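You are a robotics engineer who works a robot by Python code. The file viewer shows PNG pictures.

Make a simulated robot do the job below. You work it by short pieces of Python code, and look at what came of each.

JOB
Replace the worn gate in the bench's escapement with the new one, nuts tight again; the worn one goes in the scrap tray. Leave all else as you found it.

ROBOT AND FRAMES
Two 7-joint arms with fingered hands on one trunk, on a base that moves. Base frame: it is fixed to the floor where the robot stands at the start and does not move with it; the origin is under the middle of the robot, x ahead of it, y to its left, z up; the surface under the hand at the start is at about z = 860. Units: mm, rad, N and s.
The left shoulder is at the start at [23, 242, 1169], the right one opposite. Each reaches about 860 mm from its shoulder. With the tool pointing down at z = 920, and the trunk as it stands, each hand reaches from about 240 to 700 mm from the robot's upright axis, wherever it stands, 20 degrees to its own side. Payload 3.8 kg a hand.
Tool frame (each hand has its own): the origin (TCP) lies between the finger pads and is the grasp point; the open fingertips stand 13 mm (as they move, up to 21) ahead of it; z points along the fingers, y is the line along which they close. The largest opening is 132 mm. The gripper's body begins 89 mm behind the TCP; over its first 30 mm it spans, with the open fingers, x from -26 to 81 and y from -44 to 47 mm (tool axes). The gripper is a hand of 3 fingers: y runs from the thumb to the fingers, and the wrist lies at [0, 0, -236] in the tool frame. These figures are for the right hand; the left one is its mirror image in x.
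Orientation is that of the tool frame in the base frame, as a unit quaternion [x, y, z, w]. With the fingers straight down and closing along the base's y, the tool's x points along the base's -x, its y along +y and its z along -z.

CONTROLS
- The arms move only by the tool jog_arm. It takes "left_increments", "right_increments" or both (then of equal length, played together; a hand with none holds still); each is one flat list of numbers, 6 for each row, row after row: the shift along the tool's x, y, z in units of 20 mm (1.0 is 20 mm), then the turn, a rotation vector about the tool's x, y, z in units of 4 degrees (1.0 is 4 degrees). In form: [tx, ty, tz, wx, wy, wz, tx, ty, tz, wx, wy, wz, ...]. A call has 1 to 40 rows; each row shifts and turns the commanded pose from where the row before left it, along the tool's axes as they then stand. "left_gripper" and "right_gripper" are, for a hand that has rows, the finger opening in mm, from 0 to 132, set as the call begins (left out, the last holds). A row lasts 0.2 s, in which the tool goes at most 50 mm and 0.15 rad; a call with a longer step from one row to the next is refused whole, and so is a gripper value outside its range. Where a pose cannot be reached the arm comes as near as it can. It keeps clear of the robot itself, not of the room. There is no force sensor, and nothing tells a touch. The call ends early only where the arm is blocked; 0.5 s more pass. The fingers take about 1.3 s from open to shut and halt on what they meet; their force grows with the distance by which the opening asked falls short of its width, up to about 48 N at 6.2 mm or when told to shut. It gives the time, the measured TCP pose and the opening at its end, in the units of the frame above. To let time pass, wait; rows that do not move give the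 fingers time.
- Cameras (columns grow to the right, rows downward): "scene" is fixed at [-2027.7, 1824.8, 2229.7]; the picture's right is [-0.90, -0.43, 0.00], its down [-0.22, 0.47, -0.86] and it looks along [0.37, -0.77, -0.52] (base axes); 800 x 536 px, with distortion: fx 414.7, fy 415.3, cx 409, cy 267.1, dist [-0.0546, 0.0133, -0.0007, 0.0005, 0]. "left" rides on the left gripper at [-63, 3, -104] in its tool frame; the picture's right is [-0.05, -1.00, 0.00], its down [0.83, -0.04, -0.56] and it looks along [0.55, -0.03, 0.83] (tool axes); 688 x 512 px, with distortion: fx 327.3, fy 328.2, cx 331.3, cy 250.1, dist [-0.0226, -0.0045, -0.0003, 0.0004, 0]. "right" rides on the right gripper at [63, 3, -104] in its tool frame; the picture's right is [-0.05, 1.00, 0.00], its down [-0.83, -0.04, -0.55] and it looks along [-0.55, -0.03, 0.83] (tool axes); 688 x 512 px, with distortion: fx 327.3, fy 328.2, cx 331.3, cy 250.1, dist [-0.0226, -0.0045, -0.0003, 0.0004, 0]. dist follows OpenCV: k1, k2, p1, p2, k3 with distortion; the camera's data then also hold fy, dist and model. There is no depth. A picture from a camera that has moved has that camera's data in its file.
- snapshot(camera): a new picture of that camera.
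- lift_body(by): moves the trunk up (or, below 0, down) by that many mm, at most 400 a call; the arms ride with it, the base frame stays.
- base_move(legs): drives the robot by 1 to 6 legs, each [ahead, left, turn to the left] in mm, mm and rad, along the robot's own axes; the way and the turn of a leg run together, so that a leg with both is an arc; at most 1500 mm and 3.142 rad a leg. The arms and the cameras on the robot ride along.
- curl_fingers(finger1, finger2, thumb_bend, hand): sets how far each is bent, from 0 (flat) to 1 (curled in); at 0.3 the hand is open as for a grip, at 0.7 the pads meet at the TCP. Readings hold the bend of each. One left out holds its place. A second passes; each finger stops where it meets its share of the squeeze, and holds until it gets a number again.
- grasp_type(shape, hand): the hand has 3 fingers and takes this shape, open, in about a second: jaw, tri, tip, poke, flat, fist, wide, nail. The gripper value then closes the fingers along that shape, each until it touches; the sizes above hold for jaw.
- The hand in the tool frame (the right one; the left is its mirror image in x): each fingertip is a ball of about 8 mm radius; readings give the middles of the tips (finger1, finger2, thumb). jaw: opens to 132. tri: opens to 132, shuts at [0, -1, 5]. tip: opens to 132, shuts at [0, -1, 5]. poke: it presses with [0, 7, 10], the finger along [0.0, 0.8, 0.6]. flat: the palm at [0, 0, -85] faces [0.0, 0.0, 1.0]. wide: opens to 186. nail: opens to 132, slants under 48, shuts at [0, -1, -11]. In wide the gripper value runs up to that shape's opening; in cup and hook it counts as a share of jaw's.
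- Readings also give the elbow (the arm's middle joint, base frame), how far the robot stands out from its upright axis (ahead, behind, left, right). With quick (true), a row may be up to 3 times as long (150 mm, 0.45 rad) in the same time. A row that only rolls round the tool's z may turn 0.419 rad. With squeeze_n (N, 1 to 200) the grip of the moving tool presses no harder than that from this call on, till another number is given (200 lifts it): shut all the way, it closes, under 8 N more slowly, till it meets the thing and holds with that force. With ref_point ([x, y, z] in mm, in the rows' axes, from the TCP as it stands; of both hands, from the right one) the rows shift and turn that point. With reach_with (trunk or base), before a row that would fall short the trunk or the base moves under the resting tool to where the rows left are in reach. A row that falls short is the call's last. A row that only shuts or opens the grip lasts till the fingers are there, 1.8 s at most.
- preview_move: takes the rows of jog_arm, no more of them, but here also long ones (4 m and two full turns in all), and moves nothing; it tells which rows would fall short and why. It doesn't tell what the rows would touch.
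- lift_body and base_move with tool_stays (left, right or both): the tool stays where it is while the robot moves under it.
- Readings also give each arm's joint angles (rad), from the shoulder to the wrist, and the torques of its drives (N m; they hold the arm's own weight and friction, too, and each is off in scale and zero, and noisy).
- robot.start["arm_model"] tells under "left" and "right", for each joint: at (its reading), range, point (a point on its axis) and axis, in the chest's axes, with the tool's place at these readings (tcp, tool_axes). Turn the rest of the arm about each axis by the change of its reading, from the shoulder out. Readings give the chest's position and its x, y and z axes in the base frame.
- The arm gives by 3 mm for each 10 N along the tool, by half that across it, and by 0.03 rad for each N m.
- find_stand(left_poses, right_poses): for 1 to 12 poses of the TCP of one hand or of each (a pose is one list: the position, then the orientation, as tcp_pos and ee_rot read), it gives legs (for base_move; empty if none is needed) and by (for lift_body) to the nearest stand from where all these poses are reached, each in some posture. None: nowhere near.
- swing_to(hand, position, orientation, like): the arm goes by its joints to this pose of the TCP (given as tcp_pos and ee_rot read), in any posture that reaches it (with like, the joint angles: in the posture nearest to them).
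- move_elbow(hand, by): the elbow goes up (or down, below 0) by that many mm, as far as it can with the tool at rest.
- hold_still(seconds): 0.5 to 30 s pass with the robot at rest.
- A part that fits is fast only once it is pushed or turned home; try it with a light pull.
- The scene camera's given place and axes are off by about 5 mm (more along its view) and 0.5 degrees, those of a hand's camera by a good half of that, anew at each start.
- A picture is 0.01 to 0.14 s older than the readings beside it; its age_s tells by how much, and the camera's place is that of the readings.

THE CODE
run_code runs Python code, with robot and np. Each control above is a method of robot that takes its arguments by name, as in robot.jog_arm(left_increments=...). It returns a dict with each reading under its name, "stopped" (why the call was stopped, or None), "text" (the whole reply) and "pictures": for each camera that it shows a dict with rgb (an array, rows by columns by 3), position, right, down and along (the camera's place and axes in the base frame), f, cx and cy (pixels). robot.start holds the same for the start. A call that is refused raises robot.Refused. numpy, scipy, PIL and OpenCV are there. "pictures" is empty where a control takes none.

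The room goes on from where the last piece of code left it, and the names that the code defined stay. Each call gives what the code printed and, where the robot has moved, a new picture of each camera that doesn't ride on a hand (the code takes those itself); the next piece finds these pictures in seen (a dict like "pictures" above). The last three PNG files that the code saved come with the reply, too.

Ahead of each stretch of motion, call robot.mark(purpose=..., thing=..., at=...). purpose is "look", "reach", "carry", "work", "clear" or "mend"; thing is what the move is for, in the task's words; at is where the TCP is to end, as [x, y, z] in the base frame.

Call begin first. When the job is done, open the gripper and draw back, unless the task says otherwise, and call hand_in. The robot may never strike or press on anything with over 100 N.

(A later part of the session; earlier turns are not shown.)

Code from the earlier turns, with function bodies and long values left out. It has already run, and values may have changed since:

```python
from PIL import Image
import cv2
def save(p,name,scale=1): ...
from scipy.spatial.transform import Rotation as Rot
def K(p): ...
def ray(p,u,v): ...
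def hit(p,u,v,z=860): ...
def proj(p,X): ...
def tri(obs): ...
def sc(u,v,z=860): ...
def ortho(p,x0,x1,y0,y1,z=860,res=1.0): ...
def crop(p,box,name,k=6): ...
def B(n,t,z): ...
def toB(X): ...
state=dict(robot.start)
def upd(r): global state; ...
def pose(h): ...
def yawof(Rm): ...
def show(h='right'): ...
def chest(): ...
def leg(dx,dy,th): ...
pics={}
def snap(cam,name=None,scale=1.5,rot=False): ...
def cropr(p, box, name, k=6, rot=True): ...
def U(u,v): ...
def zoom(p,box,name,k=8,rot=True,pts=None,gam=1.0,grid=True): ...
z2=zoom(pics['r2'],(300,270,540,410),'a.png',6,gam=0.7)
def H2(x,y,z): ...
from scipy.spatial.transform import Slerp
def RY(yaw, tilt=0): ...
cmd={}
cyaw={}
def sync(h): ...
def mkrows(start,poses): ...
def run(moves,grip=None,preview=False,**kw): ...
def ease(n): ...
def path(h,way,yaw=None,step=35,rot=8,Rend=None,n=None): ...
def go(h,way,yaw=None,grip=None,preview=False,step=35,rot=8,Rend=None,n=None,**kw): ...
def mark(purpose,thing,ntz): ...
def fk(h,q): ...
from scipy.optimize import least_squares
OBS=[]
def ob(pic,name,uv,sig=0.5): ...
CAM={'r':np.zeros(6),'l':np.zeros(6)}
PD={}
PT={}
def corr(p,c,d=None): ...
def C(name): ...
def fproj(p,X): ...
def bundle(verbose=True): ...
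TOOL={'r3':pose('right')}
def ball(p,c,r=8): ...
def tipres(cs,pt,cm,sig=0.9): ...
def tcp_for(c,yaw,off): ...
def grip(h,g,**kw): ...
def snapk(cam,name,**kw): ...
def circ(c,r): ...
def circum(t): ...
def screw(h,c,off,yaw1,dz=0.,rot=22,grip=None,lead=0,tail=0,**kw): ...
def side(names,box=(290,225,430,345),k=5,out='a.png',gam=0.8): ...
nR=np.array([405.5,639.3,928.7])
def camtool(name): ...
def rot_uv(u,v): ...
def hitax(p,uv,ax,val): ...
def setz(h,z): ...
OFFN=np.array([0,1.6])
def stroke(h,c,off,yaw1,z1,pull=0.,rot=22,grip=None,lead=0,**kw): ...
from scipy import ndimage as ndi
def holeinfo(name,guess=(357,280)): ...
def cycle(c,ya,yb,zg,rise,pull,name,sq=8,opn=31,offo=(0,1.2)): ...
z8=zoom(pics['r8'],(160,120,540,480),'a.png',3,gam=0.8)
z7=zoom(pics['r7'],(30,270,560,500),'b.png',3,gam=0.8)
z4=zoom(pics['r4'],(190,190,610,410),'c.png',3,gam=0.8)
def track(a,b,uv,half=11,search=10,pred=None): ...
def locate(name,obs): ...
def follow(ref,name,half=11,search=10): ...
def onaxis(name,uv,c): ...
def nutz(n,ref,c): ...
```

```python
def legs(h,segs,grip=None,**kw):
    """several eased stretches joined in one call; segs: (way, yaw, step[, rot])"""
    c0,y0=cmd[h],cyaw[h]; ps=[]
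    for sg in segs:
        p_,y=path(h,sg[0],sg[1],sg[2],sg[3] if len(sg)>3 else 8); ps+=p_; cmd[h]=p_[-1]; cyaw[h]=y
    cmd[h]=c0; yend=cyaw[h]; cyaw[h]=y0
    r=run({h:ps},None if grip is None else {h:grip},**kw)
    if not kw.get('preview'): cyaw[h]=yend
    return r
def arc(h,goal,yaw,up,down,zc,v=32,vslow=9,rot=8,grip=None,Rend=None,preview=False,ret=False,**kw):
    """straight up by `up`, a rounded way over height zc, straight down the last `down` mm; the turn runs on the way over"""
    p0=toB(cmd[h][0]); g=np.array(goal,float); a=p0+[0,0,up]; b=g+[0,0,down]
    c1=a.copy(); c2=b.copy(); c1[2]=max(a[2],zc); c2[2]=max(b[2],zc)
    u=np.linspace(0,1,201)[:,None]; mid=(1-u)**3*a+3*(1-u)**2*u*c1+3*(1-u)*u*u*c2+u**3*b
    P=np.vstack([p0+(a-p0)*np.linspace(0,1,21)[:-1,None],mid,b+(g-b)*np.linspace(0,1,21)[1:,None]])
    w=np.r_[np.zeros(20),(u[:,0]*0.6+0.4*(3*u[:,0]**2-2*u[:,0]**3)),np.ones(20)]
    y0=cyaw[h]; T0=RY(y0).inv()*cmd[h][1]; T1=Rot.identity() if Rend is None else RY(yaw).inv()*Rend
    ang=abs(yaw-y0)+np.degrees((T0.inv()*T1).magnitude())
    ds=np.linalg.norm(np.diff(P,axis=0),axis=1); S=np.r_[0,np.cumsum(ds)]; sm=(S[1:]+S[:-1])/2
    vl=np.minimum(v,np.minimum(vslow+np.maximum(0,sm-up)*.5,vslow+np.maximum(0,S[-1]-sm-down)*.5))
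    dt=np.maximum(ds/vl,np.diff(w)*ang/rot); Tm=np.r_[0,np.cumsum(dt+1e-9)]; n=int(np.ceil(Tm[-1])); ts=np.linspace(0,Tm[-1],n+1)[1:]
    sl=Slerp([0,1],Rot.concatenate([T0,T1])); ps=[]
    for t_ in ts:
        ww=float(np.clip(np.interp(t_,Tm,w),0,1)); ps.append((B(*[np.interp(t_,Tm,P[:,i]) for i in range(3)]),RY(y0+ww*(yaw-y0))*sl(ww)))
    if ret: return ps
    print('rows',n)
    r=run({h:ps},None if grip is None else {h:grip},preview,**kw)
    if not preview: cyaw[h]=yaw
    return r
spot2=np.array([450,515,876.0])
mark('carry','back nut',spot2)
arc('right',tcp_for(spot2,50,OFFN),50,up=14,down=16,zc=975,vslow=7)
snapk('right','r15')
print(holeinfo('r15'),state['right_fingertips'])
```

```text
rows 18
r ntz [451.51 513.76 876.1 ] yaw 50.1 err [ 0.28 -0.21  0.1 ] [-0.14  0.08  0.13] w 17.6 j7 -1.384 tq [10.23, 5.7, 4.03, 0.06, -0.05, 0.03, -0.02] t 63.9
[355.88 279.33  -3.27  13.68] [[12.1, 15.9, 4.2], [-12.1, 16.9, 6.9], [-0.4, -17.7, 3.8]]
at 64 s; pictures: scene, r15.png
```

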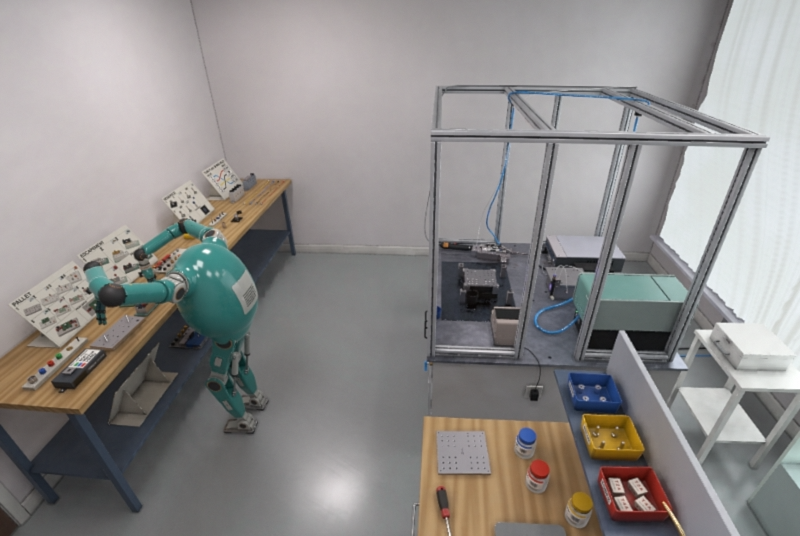

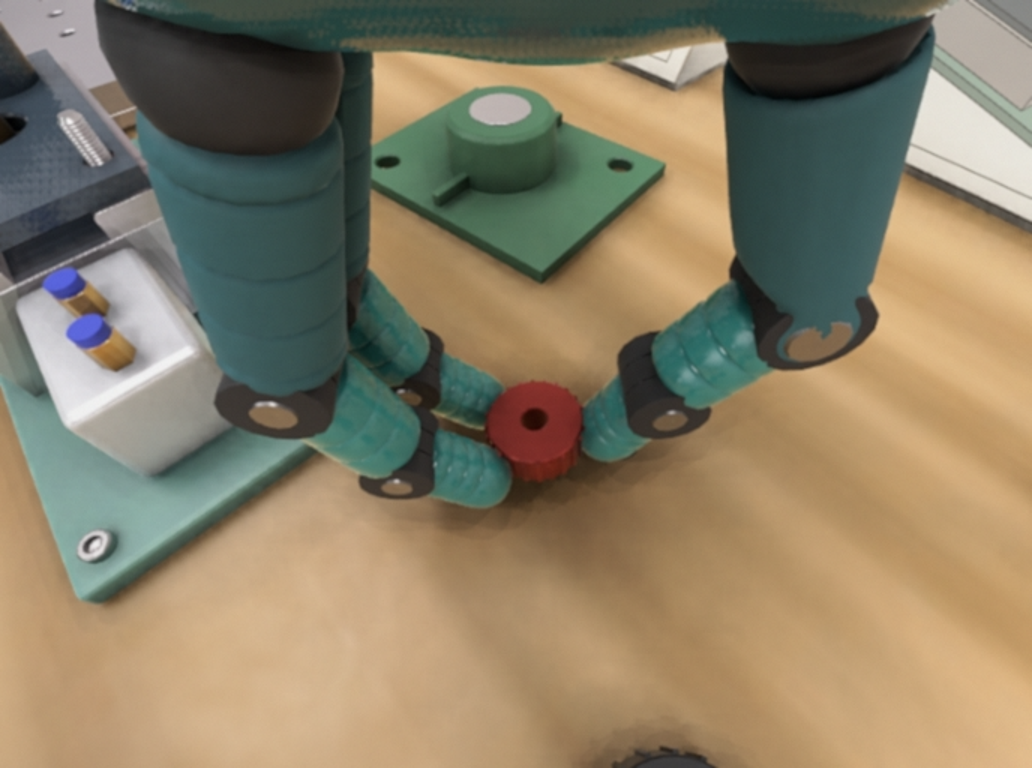

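```python
za=zoom(pics['r15'],(10,50,130,410),'a.png',4,gam=0.8)
zb=zoom(pics['r15'],(235,50,455,200),'b.png',6,gam=0.8)
zc=zoom(pics['r2'],(360,180,500,270),'c.png',8,gam=0.8)
```

```text
at 64 s; pictures: a.png, b.png, c.png
```

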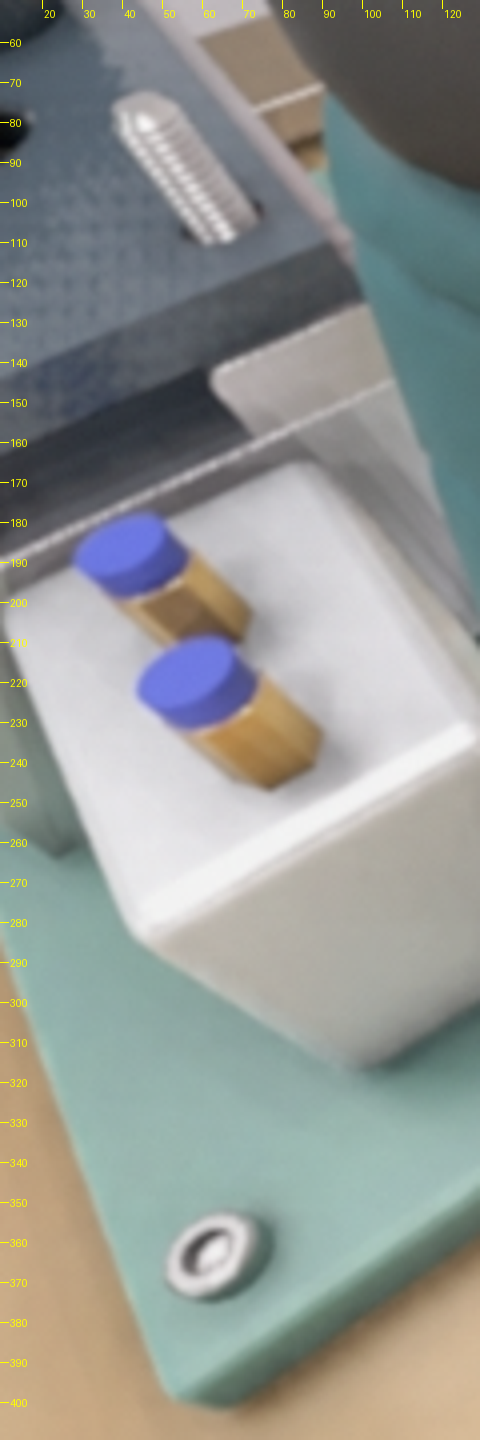

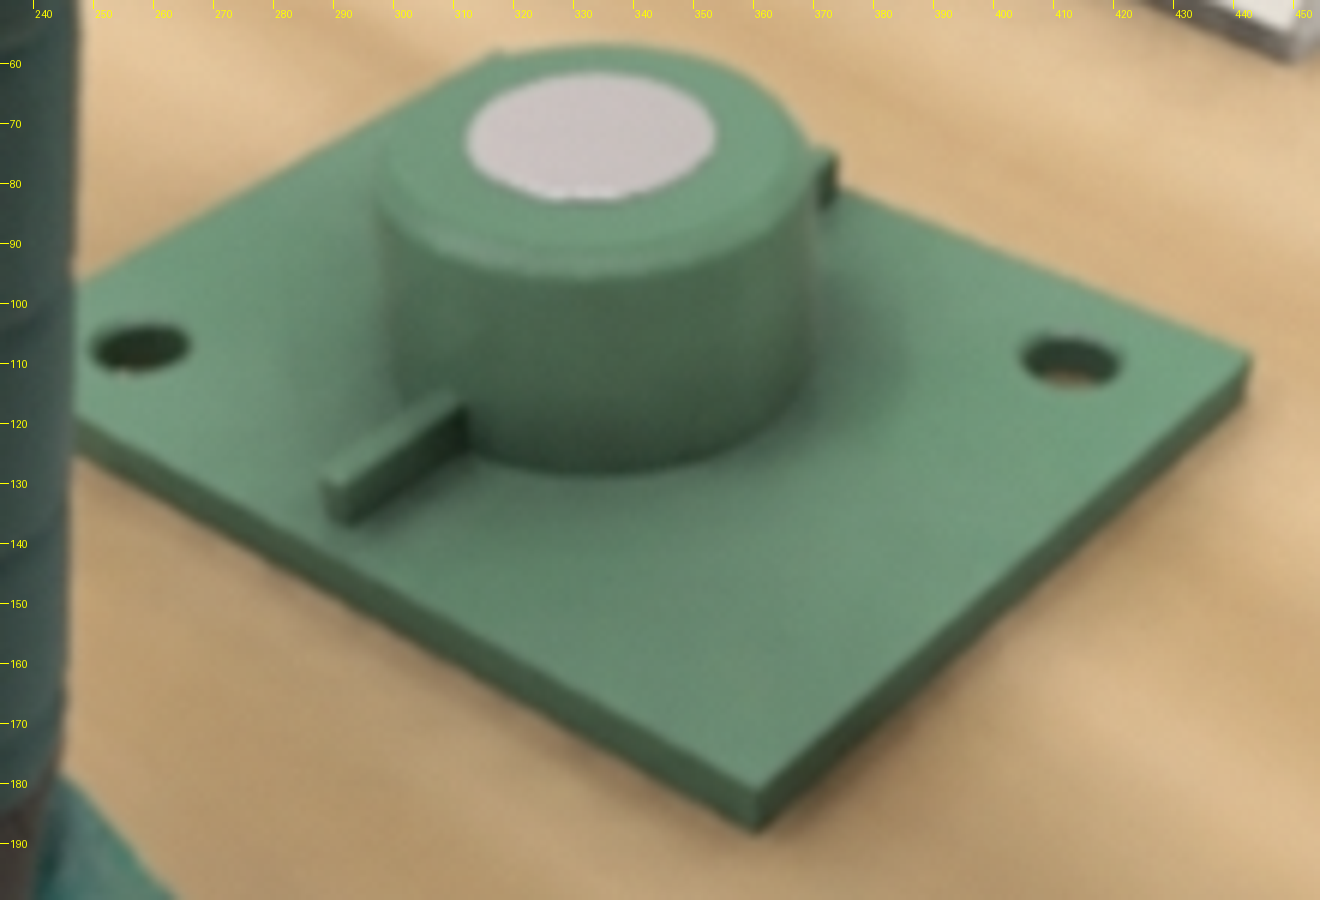

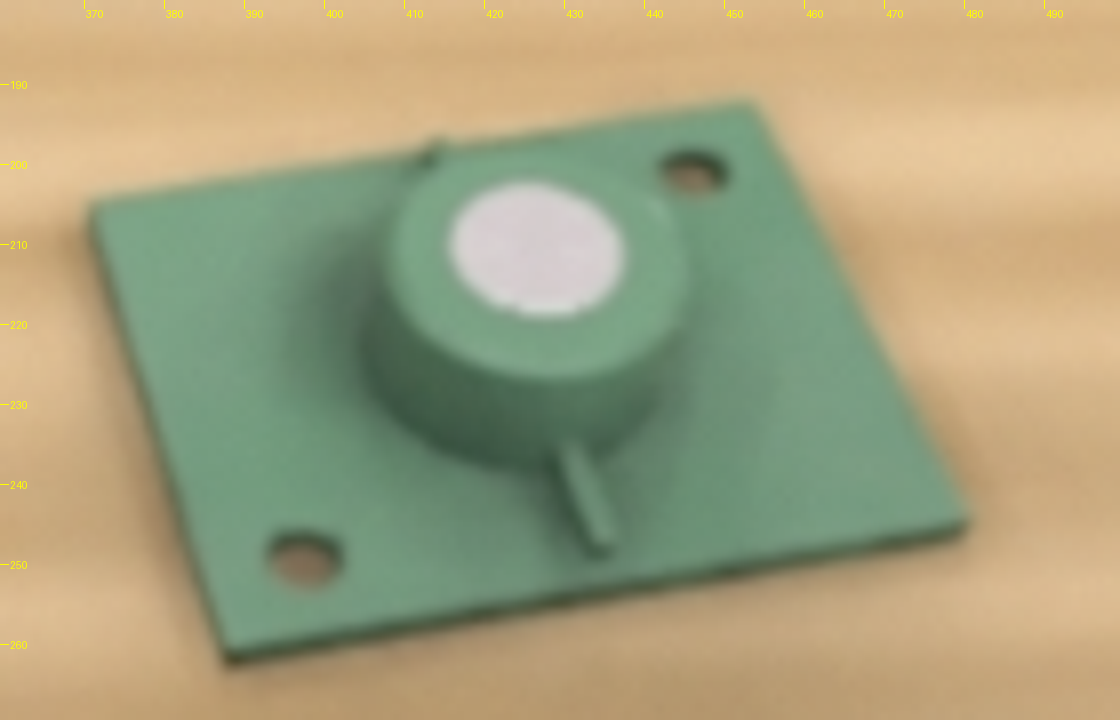

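```python
for n,q in dict(gH1=(141,348),gH2=(1071,360),gW=(591,135),gTop=(757,786),gBot=(756,832)).items(): ob('r15',n,zb(*q),.6)
for n,q in dict(gH1=(305,559),gH2=(694,172),gW=(538,248),gTop=(970,518),gBot=(967,535)).items(): ob('r2',n,zc(*q),.6)
for n,q in dict(scrBR=(211,1255),blue=(120,545),blue2=(185,670)).items(): ob('r15',n,za(*q),.8)
bundle()
print(onaxis('r15',za(143,103),toB(PT['nutR'])),onaxis('r15',za(222,222),toB(PT['nutR'])),toB(C('r15')['position']))
```

```text
cam [ 1.85  2.29 -3.43 -0.01  0.25  0.16] +- [0.35 0.47 0.89 0.13 0.11 0.13] left [ 0.  0. -0.  0. -0.  0.] cost 651.2860375720982 97
baseFR [344.73 555.5  863.62] +- [0.72 0.72 1.64] maxres 0.5
blk [410.77 436.45 881.05] +- [1.13 0.89 1.79] maxres 0.3
blue [384.29 602.76 907.5 ] +- [0.33 0.32 0.91] maxres 0.6
blue2 [384.51 582.88 907.55] +- [0.34 0.33 0.9 ] maxres 0.5
boss [395.57 711.12 932.  ] +- [0.43 0.39 0.91] maxres 0.5
covBL [412.43 735.1  912.75] +- [0.68 0.6  1.22] maxres 0.3
covFR [355.04 626.79 912.55] +- [0.36 0.34 0.99] maxres 0.8
gBot [497.86 561.27 860.2 ] +- [0.69 0.7  1.2 ] maxres 0.4
gH1 [497.45 657.92 863.77] +- [0.63 0.81 1.17] maxres 0.2
gH2 [568.27 587.05 864.07] +- [1.   0.92 1.27] maxres 0.2
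gTop [498.54 562.04 864.51] +- [0.69 0.7  1.18] maxres 0.2
gW [532.99 622.31 886.79] +- [0.74 0.83 1.13] maxres 0.0
grnFR [498.71 561.56 861.3 ] +- [0.89 0.79 1.82] maxres 0.5
houFR [352.34 624.51 906.43] +- [0.4  0.38 1.28] maxres 1.3
nutL [361.5  722.89 928.6 ] +- [0.46 0.43 0.92] maxres 0.4
nutR [406.16 638.95 928.92] +- [0.35 0.31 0.92] maxres 0.7
palH1 [394.89 804.2  880.71] +- [0.8  0.92 1.5 ] maxres 0.7
post [383.75 680.69 927.19] +- [0.37 0.33 0.89] maxres 0.4
scrBL [414.8  747.06 869.2 ] +- [0.54 0.54 1.14] maxres 0.2
scrBR [415.04 564.72 869.33] +- [0.36 0.37 1.03] maxres 149.9
scrFR [353.3  564.41 869.53] +- [0.39 0.38 1.  ] maxres 0.6
[407.   638.95 924.25] [406.3  638.95 912.38] [408.54 468.09 983.91]
at 64 s; pictures: none, as the robot has not moved
```

```python
OBS[:]=[(o[0],'scrFR',o[2],o[3]) if (o[0]=='r15' and o[1]=='scrBR') else o for o in OBS]
bundle(False); print(CAM['r'],{n:toB(PT[n]) for n in('nutL','nutR','boss','post','gBot')})
spot2[2]=874.5
go('right',[tcp_for(spot2,50,OFFN)],n=1)
mark('clear','back nut',spot2)
grip('right',29); snapk('right','r16'); print(holeinfo('r16'))
# clearance of the distal links to boss and post
def clear(yaw,half,zt,c,off,obst):
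    out=1e9
    for x,sg in((12,1),(-12,1),(0,-1)):
        a=np.array([x,sg*half,5.]); b=a+[0,sg*10.5,-19]
        P=np.array([a+(b-a)*u for u in np.linspace(0,1,12)]); W=tcp_for((c[0],c[1],zt),yaw,off)+toB(RY(yaw).apply(P))
        for o,r in obst:
            dr=np.maximum(np.hypot(W[:,0]-o[0],W[:,1]-o[1])-r,0); dz=np.maximum(W[:,2]-o[2],0)
            out=min(out,(np.hypot(dr,dz)-np.linspace(8.5,9.5,12)).min())
    return out
nL=toB(PT['nutL']); obst=[(toB(PT['boss']),10),(toB(PT['post']),7)]
for y in list(range(-65,-25,5))+list(range(25,60,5)): print(y,'open %.1f closed %.1f'%(clear(y,22.3,929.5,nL,(0,1.2),obst),clear(y,17.3,929.5,nL,(0,1.5),obst)))
print('top press',min(clear(y,8.5,940.5,nL,(0,3.7),obst) for y in range(0,360,5)))
```

```text
[ 1.83  2.4  -3.41  0.04  0.27  0.15] {'nutL': array([361.45, 722.92, 928.52]), 'nutR': array([406.18, 638.94, 928.82]), 'boss': array([395.53, 711.15, 931.93]), 'post': array([383.74, 680.71, 927.13]), 'gBot': array([497.57, 561.4 , 859.89])}
r ntz [451.87 513.3  875.3 ] yaw 50.1 err [ 0.64 -0.67  0.8 ] [-0.14  0.08  0.13] w 17.6 j7 -1.384 tq [9.76, 5.39, 3.92, -0.25, -0.06, 0.07, -0.03] t 64.4
r ntz [451.87 513.3  874.9 ] yaw 50.1 err [ 0.64 -0.67  0.4 ] [-0.14  0.08  0.13] w 29.2 j7 -1.384 tq [10.18, 5.14, 3.97, -0.08, 0.0, -0.04, 0.01] t 65.5
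[358.84 280.55  -2.74  15.51]
-65 open -5.8 closed -4.7
-60 open -3.6 closed -3.3
-55 open -1.4 closed -1.7
-50 open 0.6 closed 0.1
-45 open 2.6 closed 1.8
-40 open 4.7 closed 3.4
-35 open 6.8 closed 4.9
-30 open 8.9 closed 6.6
25 open 4.9 closed 7.1
30 open 4.8 closed 5.0
35 open 2.3 closed 3.0
40 open -0.1 closed 1.0
45 open -2.5 closed -0.9
50 open -4.8 closed -2.5
55 open -6.8 closed -3.9
top press 5.111983611081097
at 66 s; pictures: scene, r16.png
```

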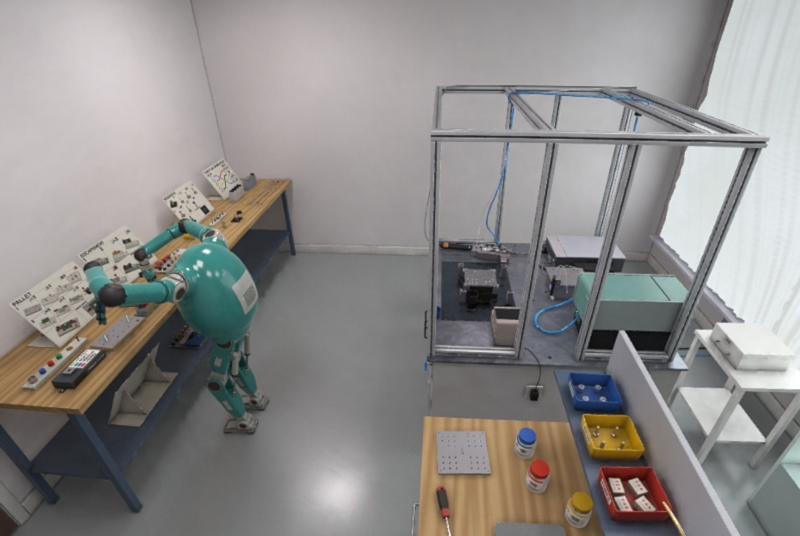

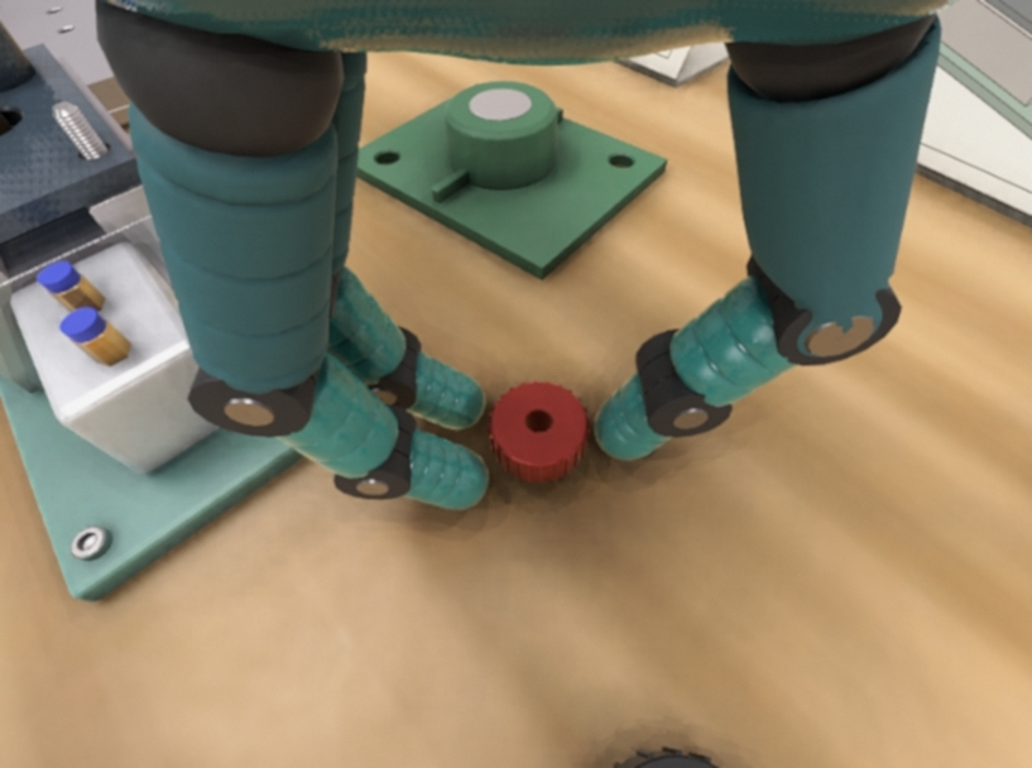

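```python
BIAS=np.array([0.5,-0.3,0])
nLc=np.array([361.45,722.9,929.0])-BIAS
mark('reach','front nut',nLc)
arc('right',tcp_for(nLc,-41,(0,1.2)),-41,up=22,down=22,zc=990,vslow=10)
snapk('right','r17'); print(holeinfo('r17'))
side(['r17'],box=(240,190,480,360),k=5)
```

```text
rows 17
r ntz [361.15 722.08 928.4 ] yaw -41.0 err [ 0.99 -0.21 -0.6 ] [-0.24  0.27 -0.03] w 27.7 j7 0.714 tq [10.0, 4.55, 3.9, -0.51, -0.09, 0.05, 0.06] t 69.4
[363.51 284.41  -0.47  74.01]
at 69 s; pictures: scene, r17.png, t.png, a.png
```

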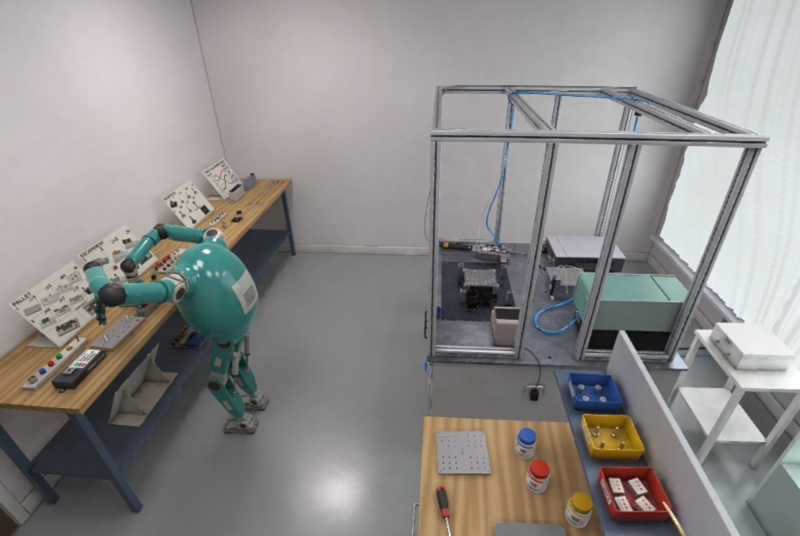

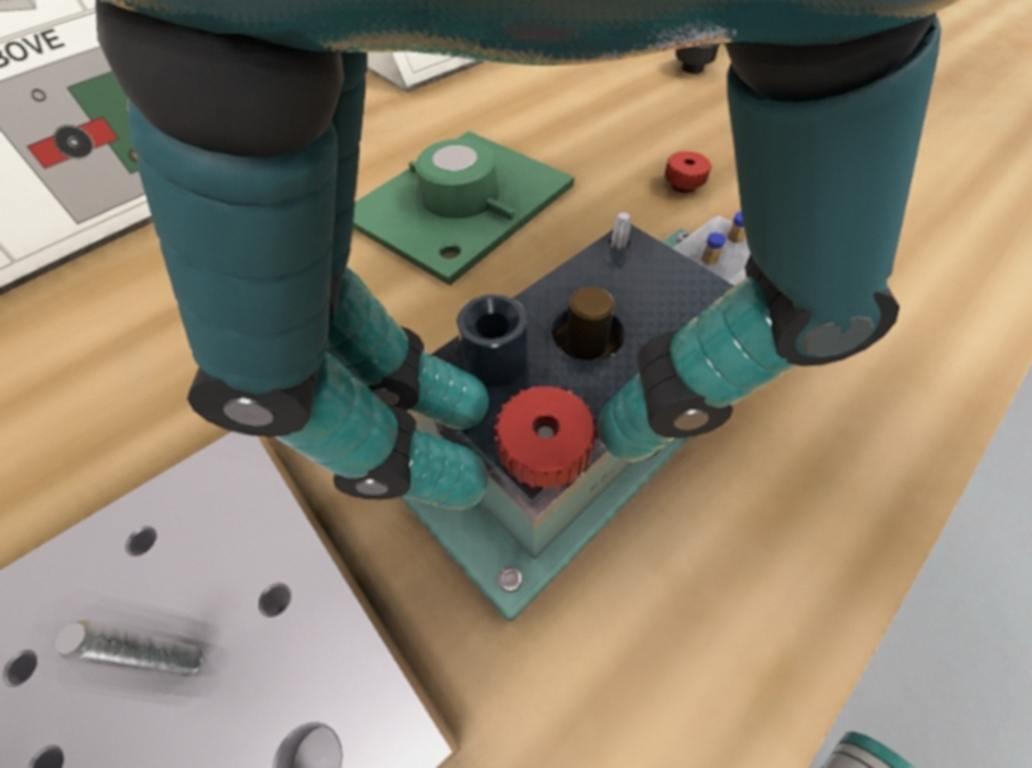

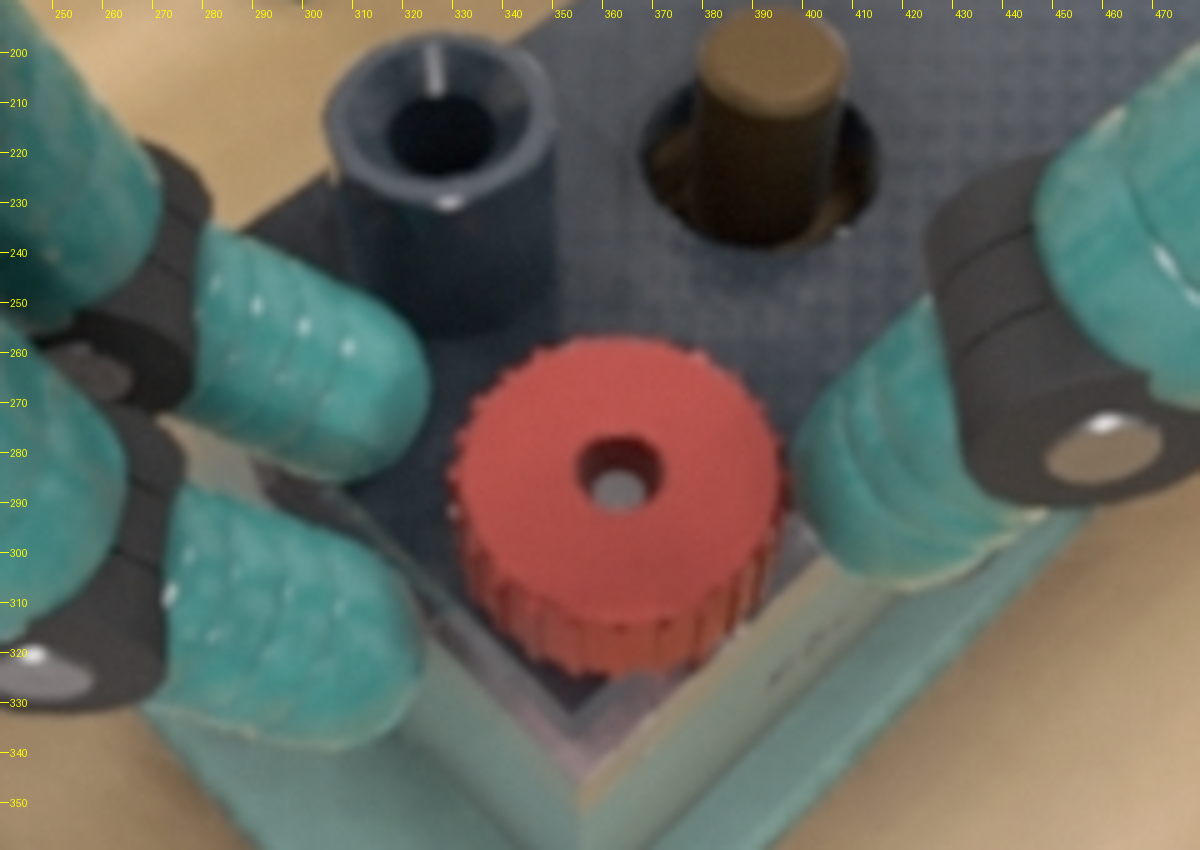

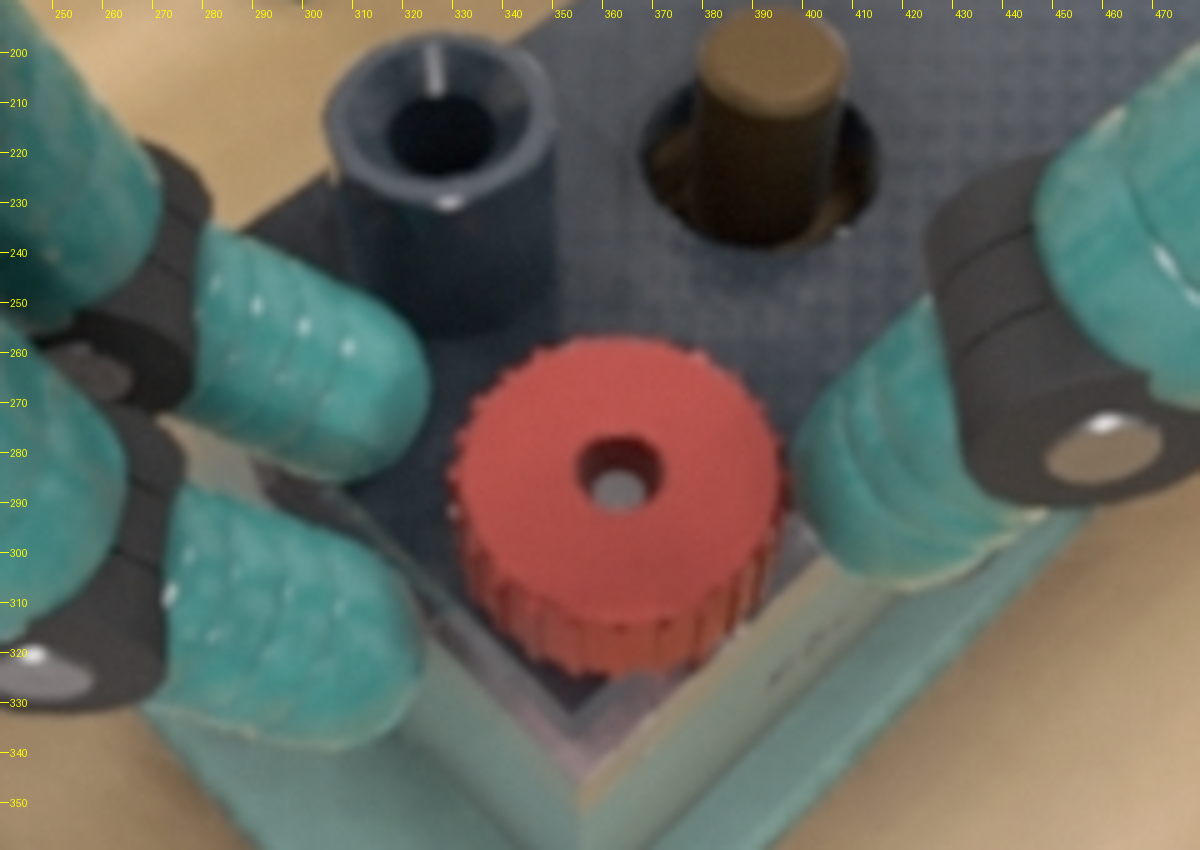

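```python
z17=zoom(pics['r17'],(270,80,510,410),'a.png',4,gam=0.7,pts=None)
# mean mount in the tool frame
Ms=[];Os=[]
for n in TOOL:
    if n[0]=='r':
        p=pics[n]; Ri=TOOL[n][1].inv(); Os.append(Ri.apply(p['position']-TOOL[n][0])); Ms.append(Ri*Rot.from_matrix(np.stack([p['right'],p['down'],p['along']],1)))
print(np.mean(Os,0),np.std(Os,0),len(Os)); Mm=Rot.concatenate(Ms).mean(); print(Mm.as_matrix().T, np.degrees(np.std([(Mm.inv()*m).as_rotvec() for m in Ms],0)))
MOUNT={'r':(np.mean(Os,0),Mm)}
def TC(c='r'):
    o,M=MOUNT[c]; M=M.as_matrix(); return corr({**pics['r0' if c=='r' else 'l0'],'position':o,'right':M[:,0],'down':M[:,1],'along':M[:,2]},CAM[c])
def toolpose(name):
    """tool pose implied by the located picture"""
    p=C(name); t=TC(name[0]); Rm=Rot.from_matrix(np.stack([p['right'],p['down'],p['along']],1)@np.stack([t['right'],t['down'],t['along']],1).T)
    return p['position']-Rm.apply(t['position']),Rm
for n in ['r4','r10','r11','r14','r16','r17']:
    hi=holeinfo(n); print(n,hitax(TC(),rot_uv(*hi[:2]),2,0.5),hitax(TC(),rot_uv(*hi[:2]),0,0))
```

```text
[  62.7     3.05 -103.19] [0.62 0.66 0.52] 15
[[-0.05  1.    0.  ]
 [-0.83 -0.04 -0.56]
 [-0.55 -0.03  0.83]] [0.05 0.08 0.08]
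r4 [-0.62  1.09  0.5 ] [ 0.    1.12 -0.57]
r10 [-1.01  1.65  0.5 ] [ 0.    1.7  -1.22]
r11 [0.29 1.75 0.5 ] [0.   1.74 1.  ]
r14 [-0.9   1.34  0.5 ] [ 0.    1.39 -1.04]
r16 [-0.28  0.95  0.5 ] [0.   0.97 0.02]
r17 [ 1.5  -0.71  0.5 ] [ 0.   -0.85  3.15]
at 69 s; pictures: a.png
```

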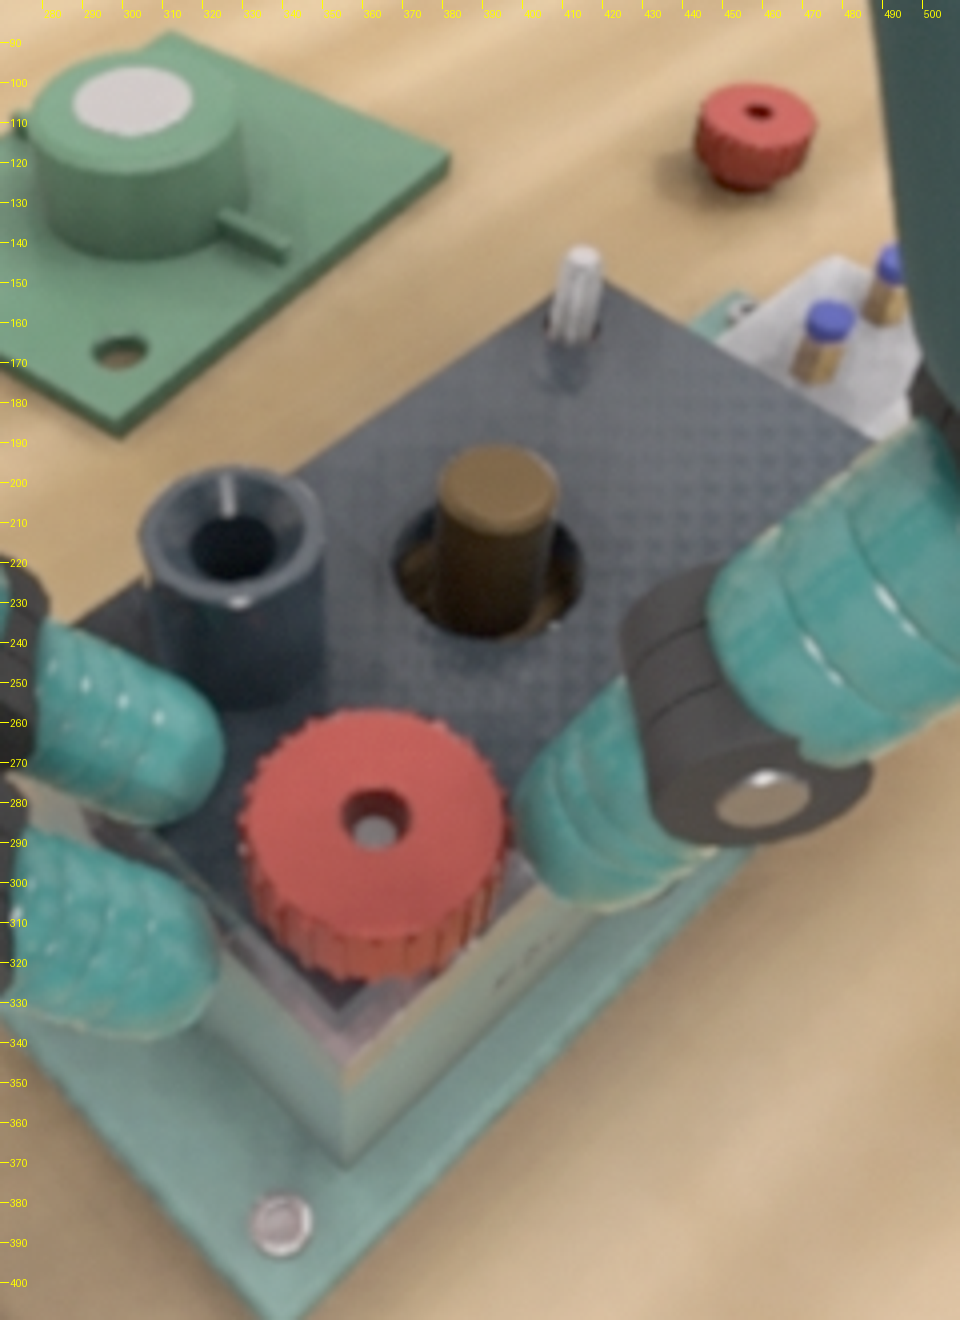

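```python
for n,q in dict(gW=(133,101),gH1=(120,352),gTop=(451,155),post=(498,487),boss=(233,537),blue=(830,315),scrFL=(281,1224),parkR=(759,111)).items(): ob('r17',n,z17(*q),.6)
ob('r17','nutL',rot_uv(363.51,284.41),.4); ob('r2','scrFL',z2(108,702))
for o in list(OBS):
    if o[0]=='r15':
        q,m=track('r15','r16',o[2],11,10); 
        if m>.8: ob('r16',o[1],q,.7)
ob('r16','parkR',rot_uv(358.84,280.55),.4)
bundle()
for n in ['r3','r4','r7','r8','r15','r16','r17']:
    p,Rm=toolpose(n); print(n,toB(p),'%.2f'%yawof(Rm),'read',toB(TOOL[n][0]))
print(toB(cmd['right'][0]))
```

```text
cam [ 1.79  2.27 -3.37 -0.02  0.32  0.02] +- [0.33 0.45 0.84 0.11 0.1  0.11] left [ 0.  0.  0.  0.  0. -0.] cost 40.59058086416112 129
baseFR [344.87 555.35 863.4 ] +- [0.71 0.7  1.61] maxres 0.5
blk [411.3  436.46 880.79] +- [1.11 0.86 1.75] maxres 0.2
blue [384.22 602.74 907.42] +- [0.28 0.29 0.85] maxres 0.4
blue2 [384.46 582.9  907.57] +- [0.3  0.3  0.85] maxres 0.4
boss [395.15 711.09 931.86] +- [0.37 0.33 0.85] maxres 0.6
covBL [412.01 735.17 912.62] +- [0.64 0.56 1.18] maxres 0.3
covFR [354.96 626.66 912.39] +- [0.34 0.32 0.95] maxres 0.8
gBot [497.55 561.68 859.89] +- [0.53 0.67 1.1 ] maxres 0.7
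gH1 [497.07 658.13 863.49] +- [0.47 0.51 0.99] maxres 0.2
gH2 [568.12 587.58 863.61] +- [0.8  0.87 1.14] maxres 0.1
gTop [498.33 562.56 863.98] +- [0.47 0.52 1.  ] maxres 0.6
gW [532.6  622.84 886.38] +- [0.53 0.55 0.98] maxres 0.3
grnFR [498.81 561.87 861.11] +- [0.87 0.77 1.78] maxres 0.4
houFR [352.27 624.38 906.25] +- [0.37 0.36 1.25] maxres 1.2
nutL [361.11 722.75 928.5 ] +- [0.39 0.35 0.85] maxres 0.6
nutR [406.04 638.96 928.74] +- [0.32 0.29 0.88] maxres 0.7
palH1 [394.26 804.18 880.63] +- [0.75 0.85 1.46] maxres 0.8
parkR [451.37 513.92 874.46] +- [0.44 0.49 1.06] maxres 0.1
post [383.47 680.77 926.85] +- [0.33 0.28 0.84] maxres 0.5
scrBL [414.36 747.13 869.08] +- [0.49 0.48 1.07] maxres 0.2
scrBR [415.46 564.87 869.45] +- [0.32 0.34 0.97] maxres 0.4
scrFL [351.71 746.56 869.65] +- [0.72 0.48 2.79] maxres 0.1
scrFR [353.45 564.2  869.13] +- [0.35 0.32 0.87] maxres 0.7
r3 [406.89 635.52 971.25] -149.93 read [406.95 635.22 971.3 ]
r4 [406.2  640.2  928.67] -169.90 read [406.15 639.59 928.7 ]
r7 [405.74 636.5  928.27] 0.07 read [406.04 635.36 928.5 ]
r8 [407.43 641.61 929.81] 150.35 read [407.13 640.5  930.1 ]
r15 [452.15 513.19 876.32] 50.03 read [451.51 513.76 876.1 ]
r16 [452.11 513.2  874.59] 50.07 read [451.87 513.3  874.9 ]
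r17 [362.44 722.48 929.56] -40.87 read [361.15 722.08 928.4 ]
[360.16 722.29 929.  ]
at 69 s; pictures: none, as the robot has not moved
```

```python
nLc=np.array([360.0,723.0,929.0])
mark('work','front nut',nLc)
grip('right',0,squeeze_n=25); snapk('right','r18'); print(state['right_fingertips'])
stroke('right',nLc,(0,2.0),-35,928.8,rot=3.5); snapk('right','r19'); print(state['right_fingertips'])
side(['r17','r18','r19'],box=(305,240,415,335),k=5)
```

```text
r ntz [360.84 722.1  928.6 ] yaw -41.0 err [ 0.68 -0.2  -0.4 ] [-0.24  0.27 -0.03] w 17.2 j7 0.716 tq [10.96, 5.97, 4.78, -1.1, -0.35, 0.26, 0.0] t 70.7
[[12.6, 14.9, 4.9], [-11.8, 13.7, 4.8], [-0.4, -18.9, 4.7]]
r ntz [360.58 721.98 928.4 ] yaw -35.1 err [ 1.73  0.62 -0.4 ] [-0.1   0.05 -0.11] w 17.1 j7 0.618 tq [10.33, 4.07, 4.05, -0.07, 0.37, -0.13, -0.02] t 71.8
[[12.6, 14.9, 4.9], [-11.8, 13.7, 4.8], [-0.2, -18.0, 3.2]]
at 72 s; pictures: scene, r19.png, t.png, a.png
```

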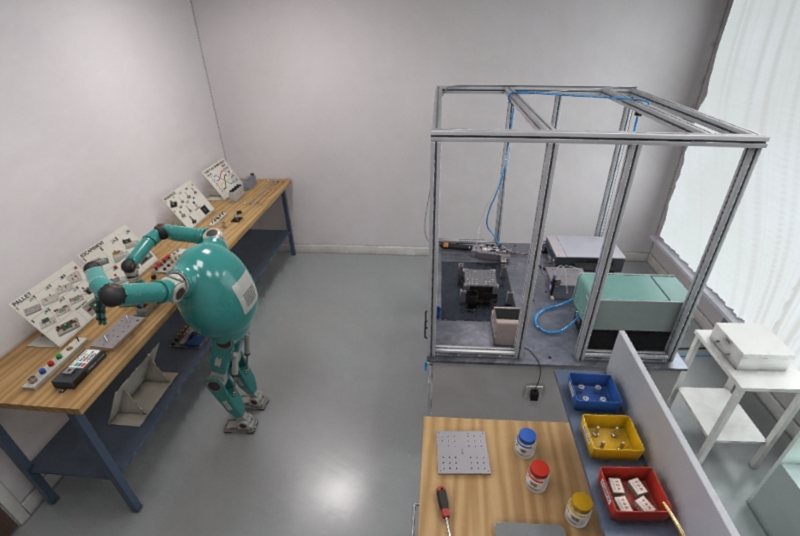

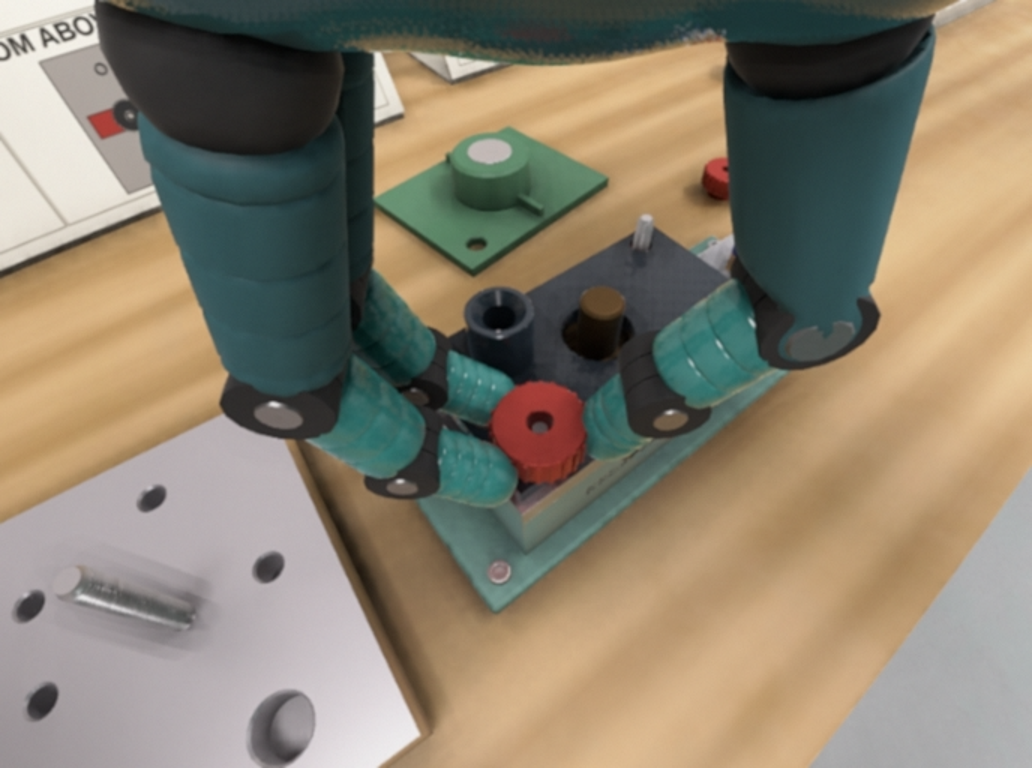

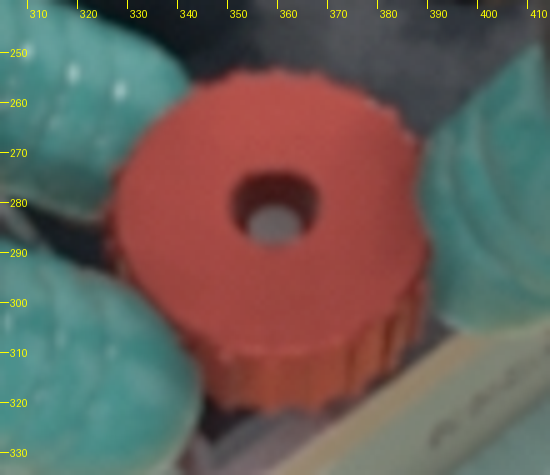

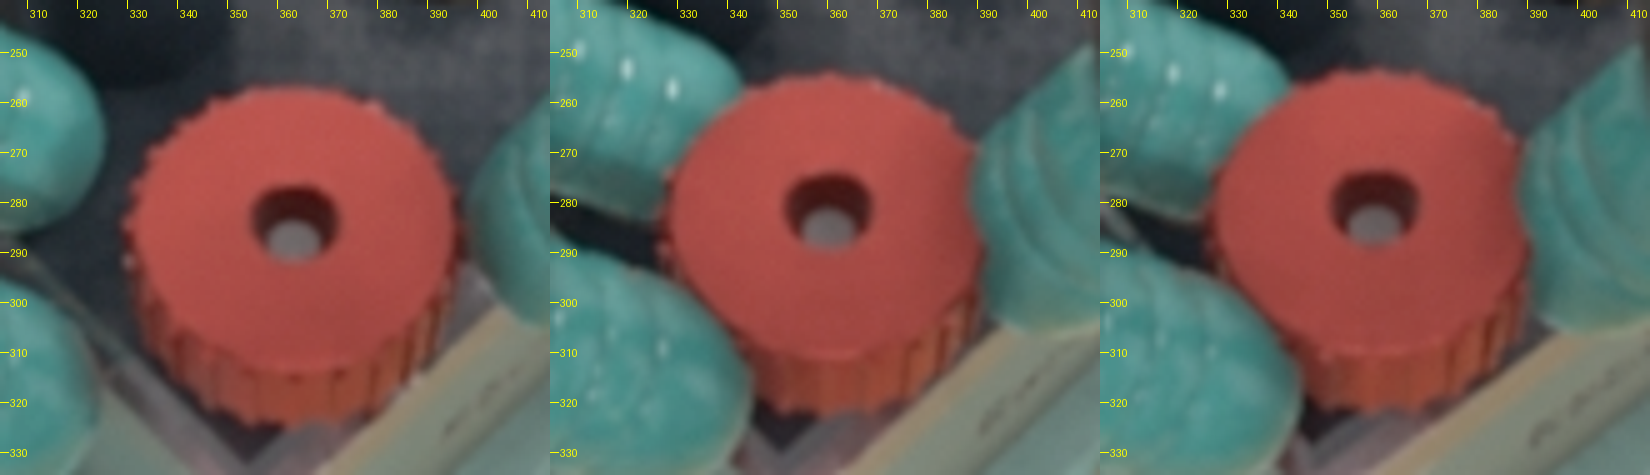

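```python
nLc=np.array([360.4,723.1,929.0])
stroke('right',nLc,(0,1.4),36,929.1,rot=18,grip=0,squeeze_n=10); snapk('right','r20'); print(state['right_fingertips'],holeinfo('r20'))
def ribs(name,hole=None,ztop=0.5,out=None,sect=((150,215),)):
    """rib phase (deg, mod 15, about tool z) on the nut's far rim"""
    t=TC(); hi=holeinfo(name) if hole is None else hole; c=hitax(t,rot_uv(*hi[:2]),2,ztop)
    th=np.radians(np.arange(0,360,.5)); rr=np.arange(10,14.5,.1)
    P=np.stack([c[0]+np.outer(rr,np.cos(th)),c[1]+np.outer(rr,np.sin(th)),np.full((len(rr),len(th)),ztop+.5)],-1)
    uv=fproj(t,P.reshape(-1,3)).reshape(len(rr),len(th),2).astype(np.float32)
    im=cv2.remap(pics[name]['rgb'],uv[...,0],uv[...,1],cv2.INTER_CUBIC).astype(float)
    red=(im[...,0]-.5*(im[...,1]+im[...,2])); sig=red[(rr>11.6)&(rr<13.4)].mean(0); sig=sig-ndi.uniform_filter1d(sig,30,mode='wrap')
    m=np.zeros(len(th),bool)
    for a,b in sect: m|=(np.degrees(th)>=a)&(np.degrees(th)<b)
    z=(sig[m]*np.exp(1j*24*th[m])).mean()
    return round(np.degrees(np.angle(z))/24%15,1),round(abs(z),1),im
ims=[]
for n in ['r4','r5','r6','r7','r8','r9','r10','r11','r17','r18','r19','r20']:
    ph,a,im=ribs(n,sect=((170,230),)); print(n,ph,a); ims.append(im)
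Image.fromarray(np.vstack(ims).astype(np.uint8)).resize((1440,45*12*2),Image.BICUBIC).save('a.png')
```

```text
r ntz [360.49 722.02 930.2 ] yaw 36.2 err [-0.74  0.05  1.1 ] [-0.1  -0.13  0.22] w 16.2 j7 -0.625 tq [10.28, 3.19, 4.67, 0.06, 0.46, 0.3, -0.09] t 73.4
[[12.6, 14.9, 4.9], [-11.8, 13.7, 4.8], [-0.5, -19.3, 3.8]] [361.2  282.14   0.05  57.89]
r4 9.6 3.2
r5 11.1 4.1
r6 14.2 1.8
r7 1.0 1.0
r8 1.5 3.3
r9 11.3 2.6
r10 11.3 4.3
r11 0.8 4.6
r17 3.9 2.9
r18 3.4 3.1
r19 4.0 3.4
r20 4.0 3.4
at 73 s; pictures: scene, r20.png, a.png
```

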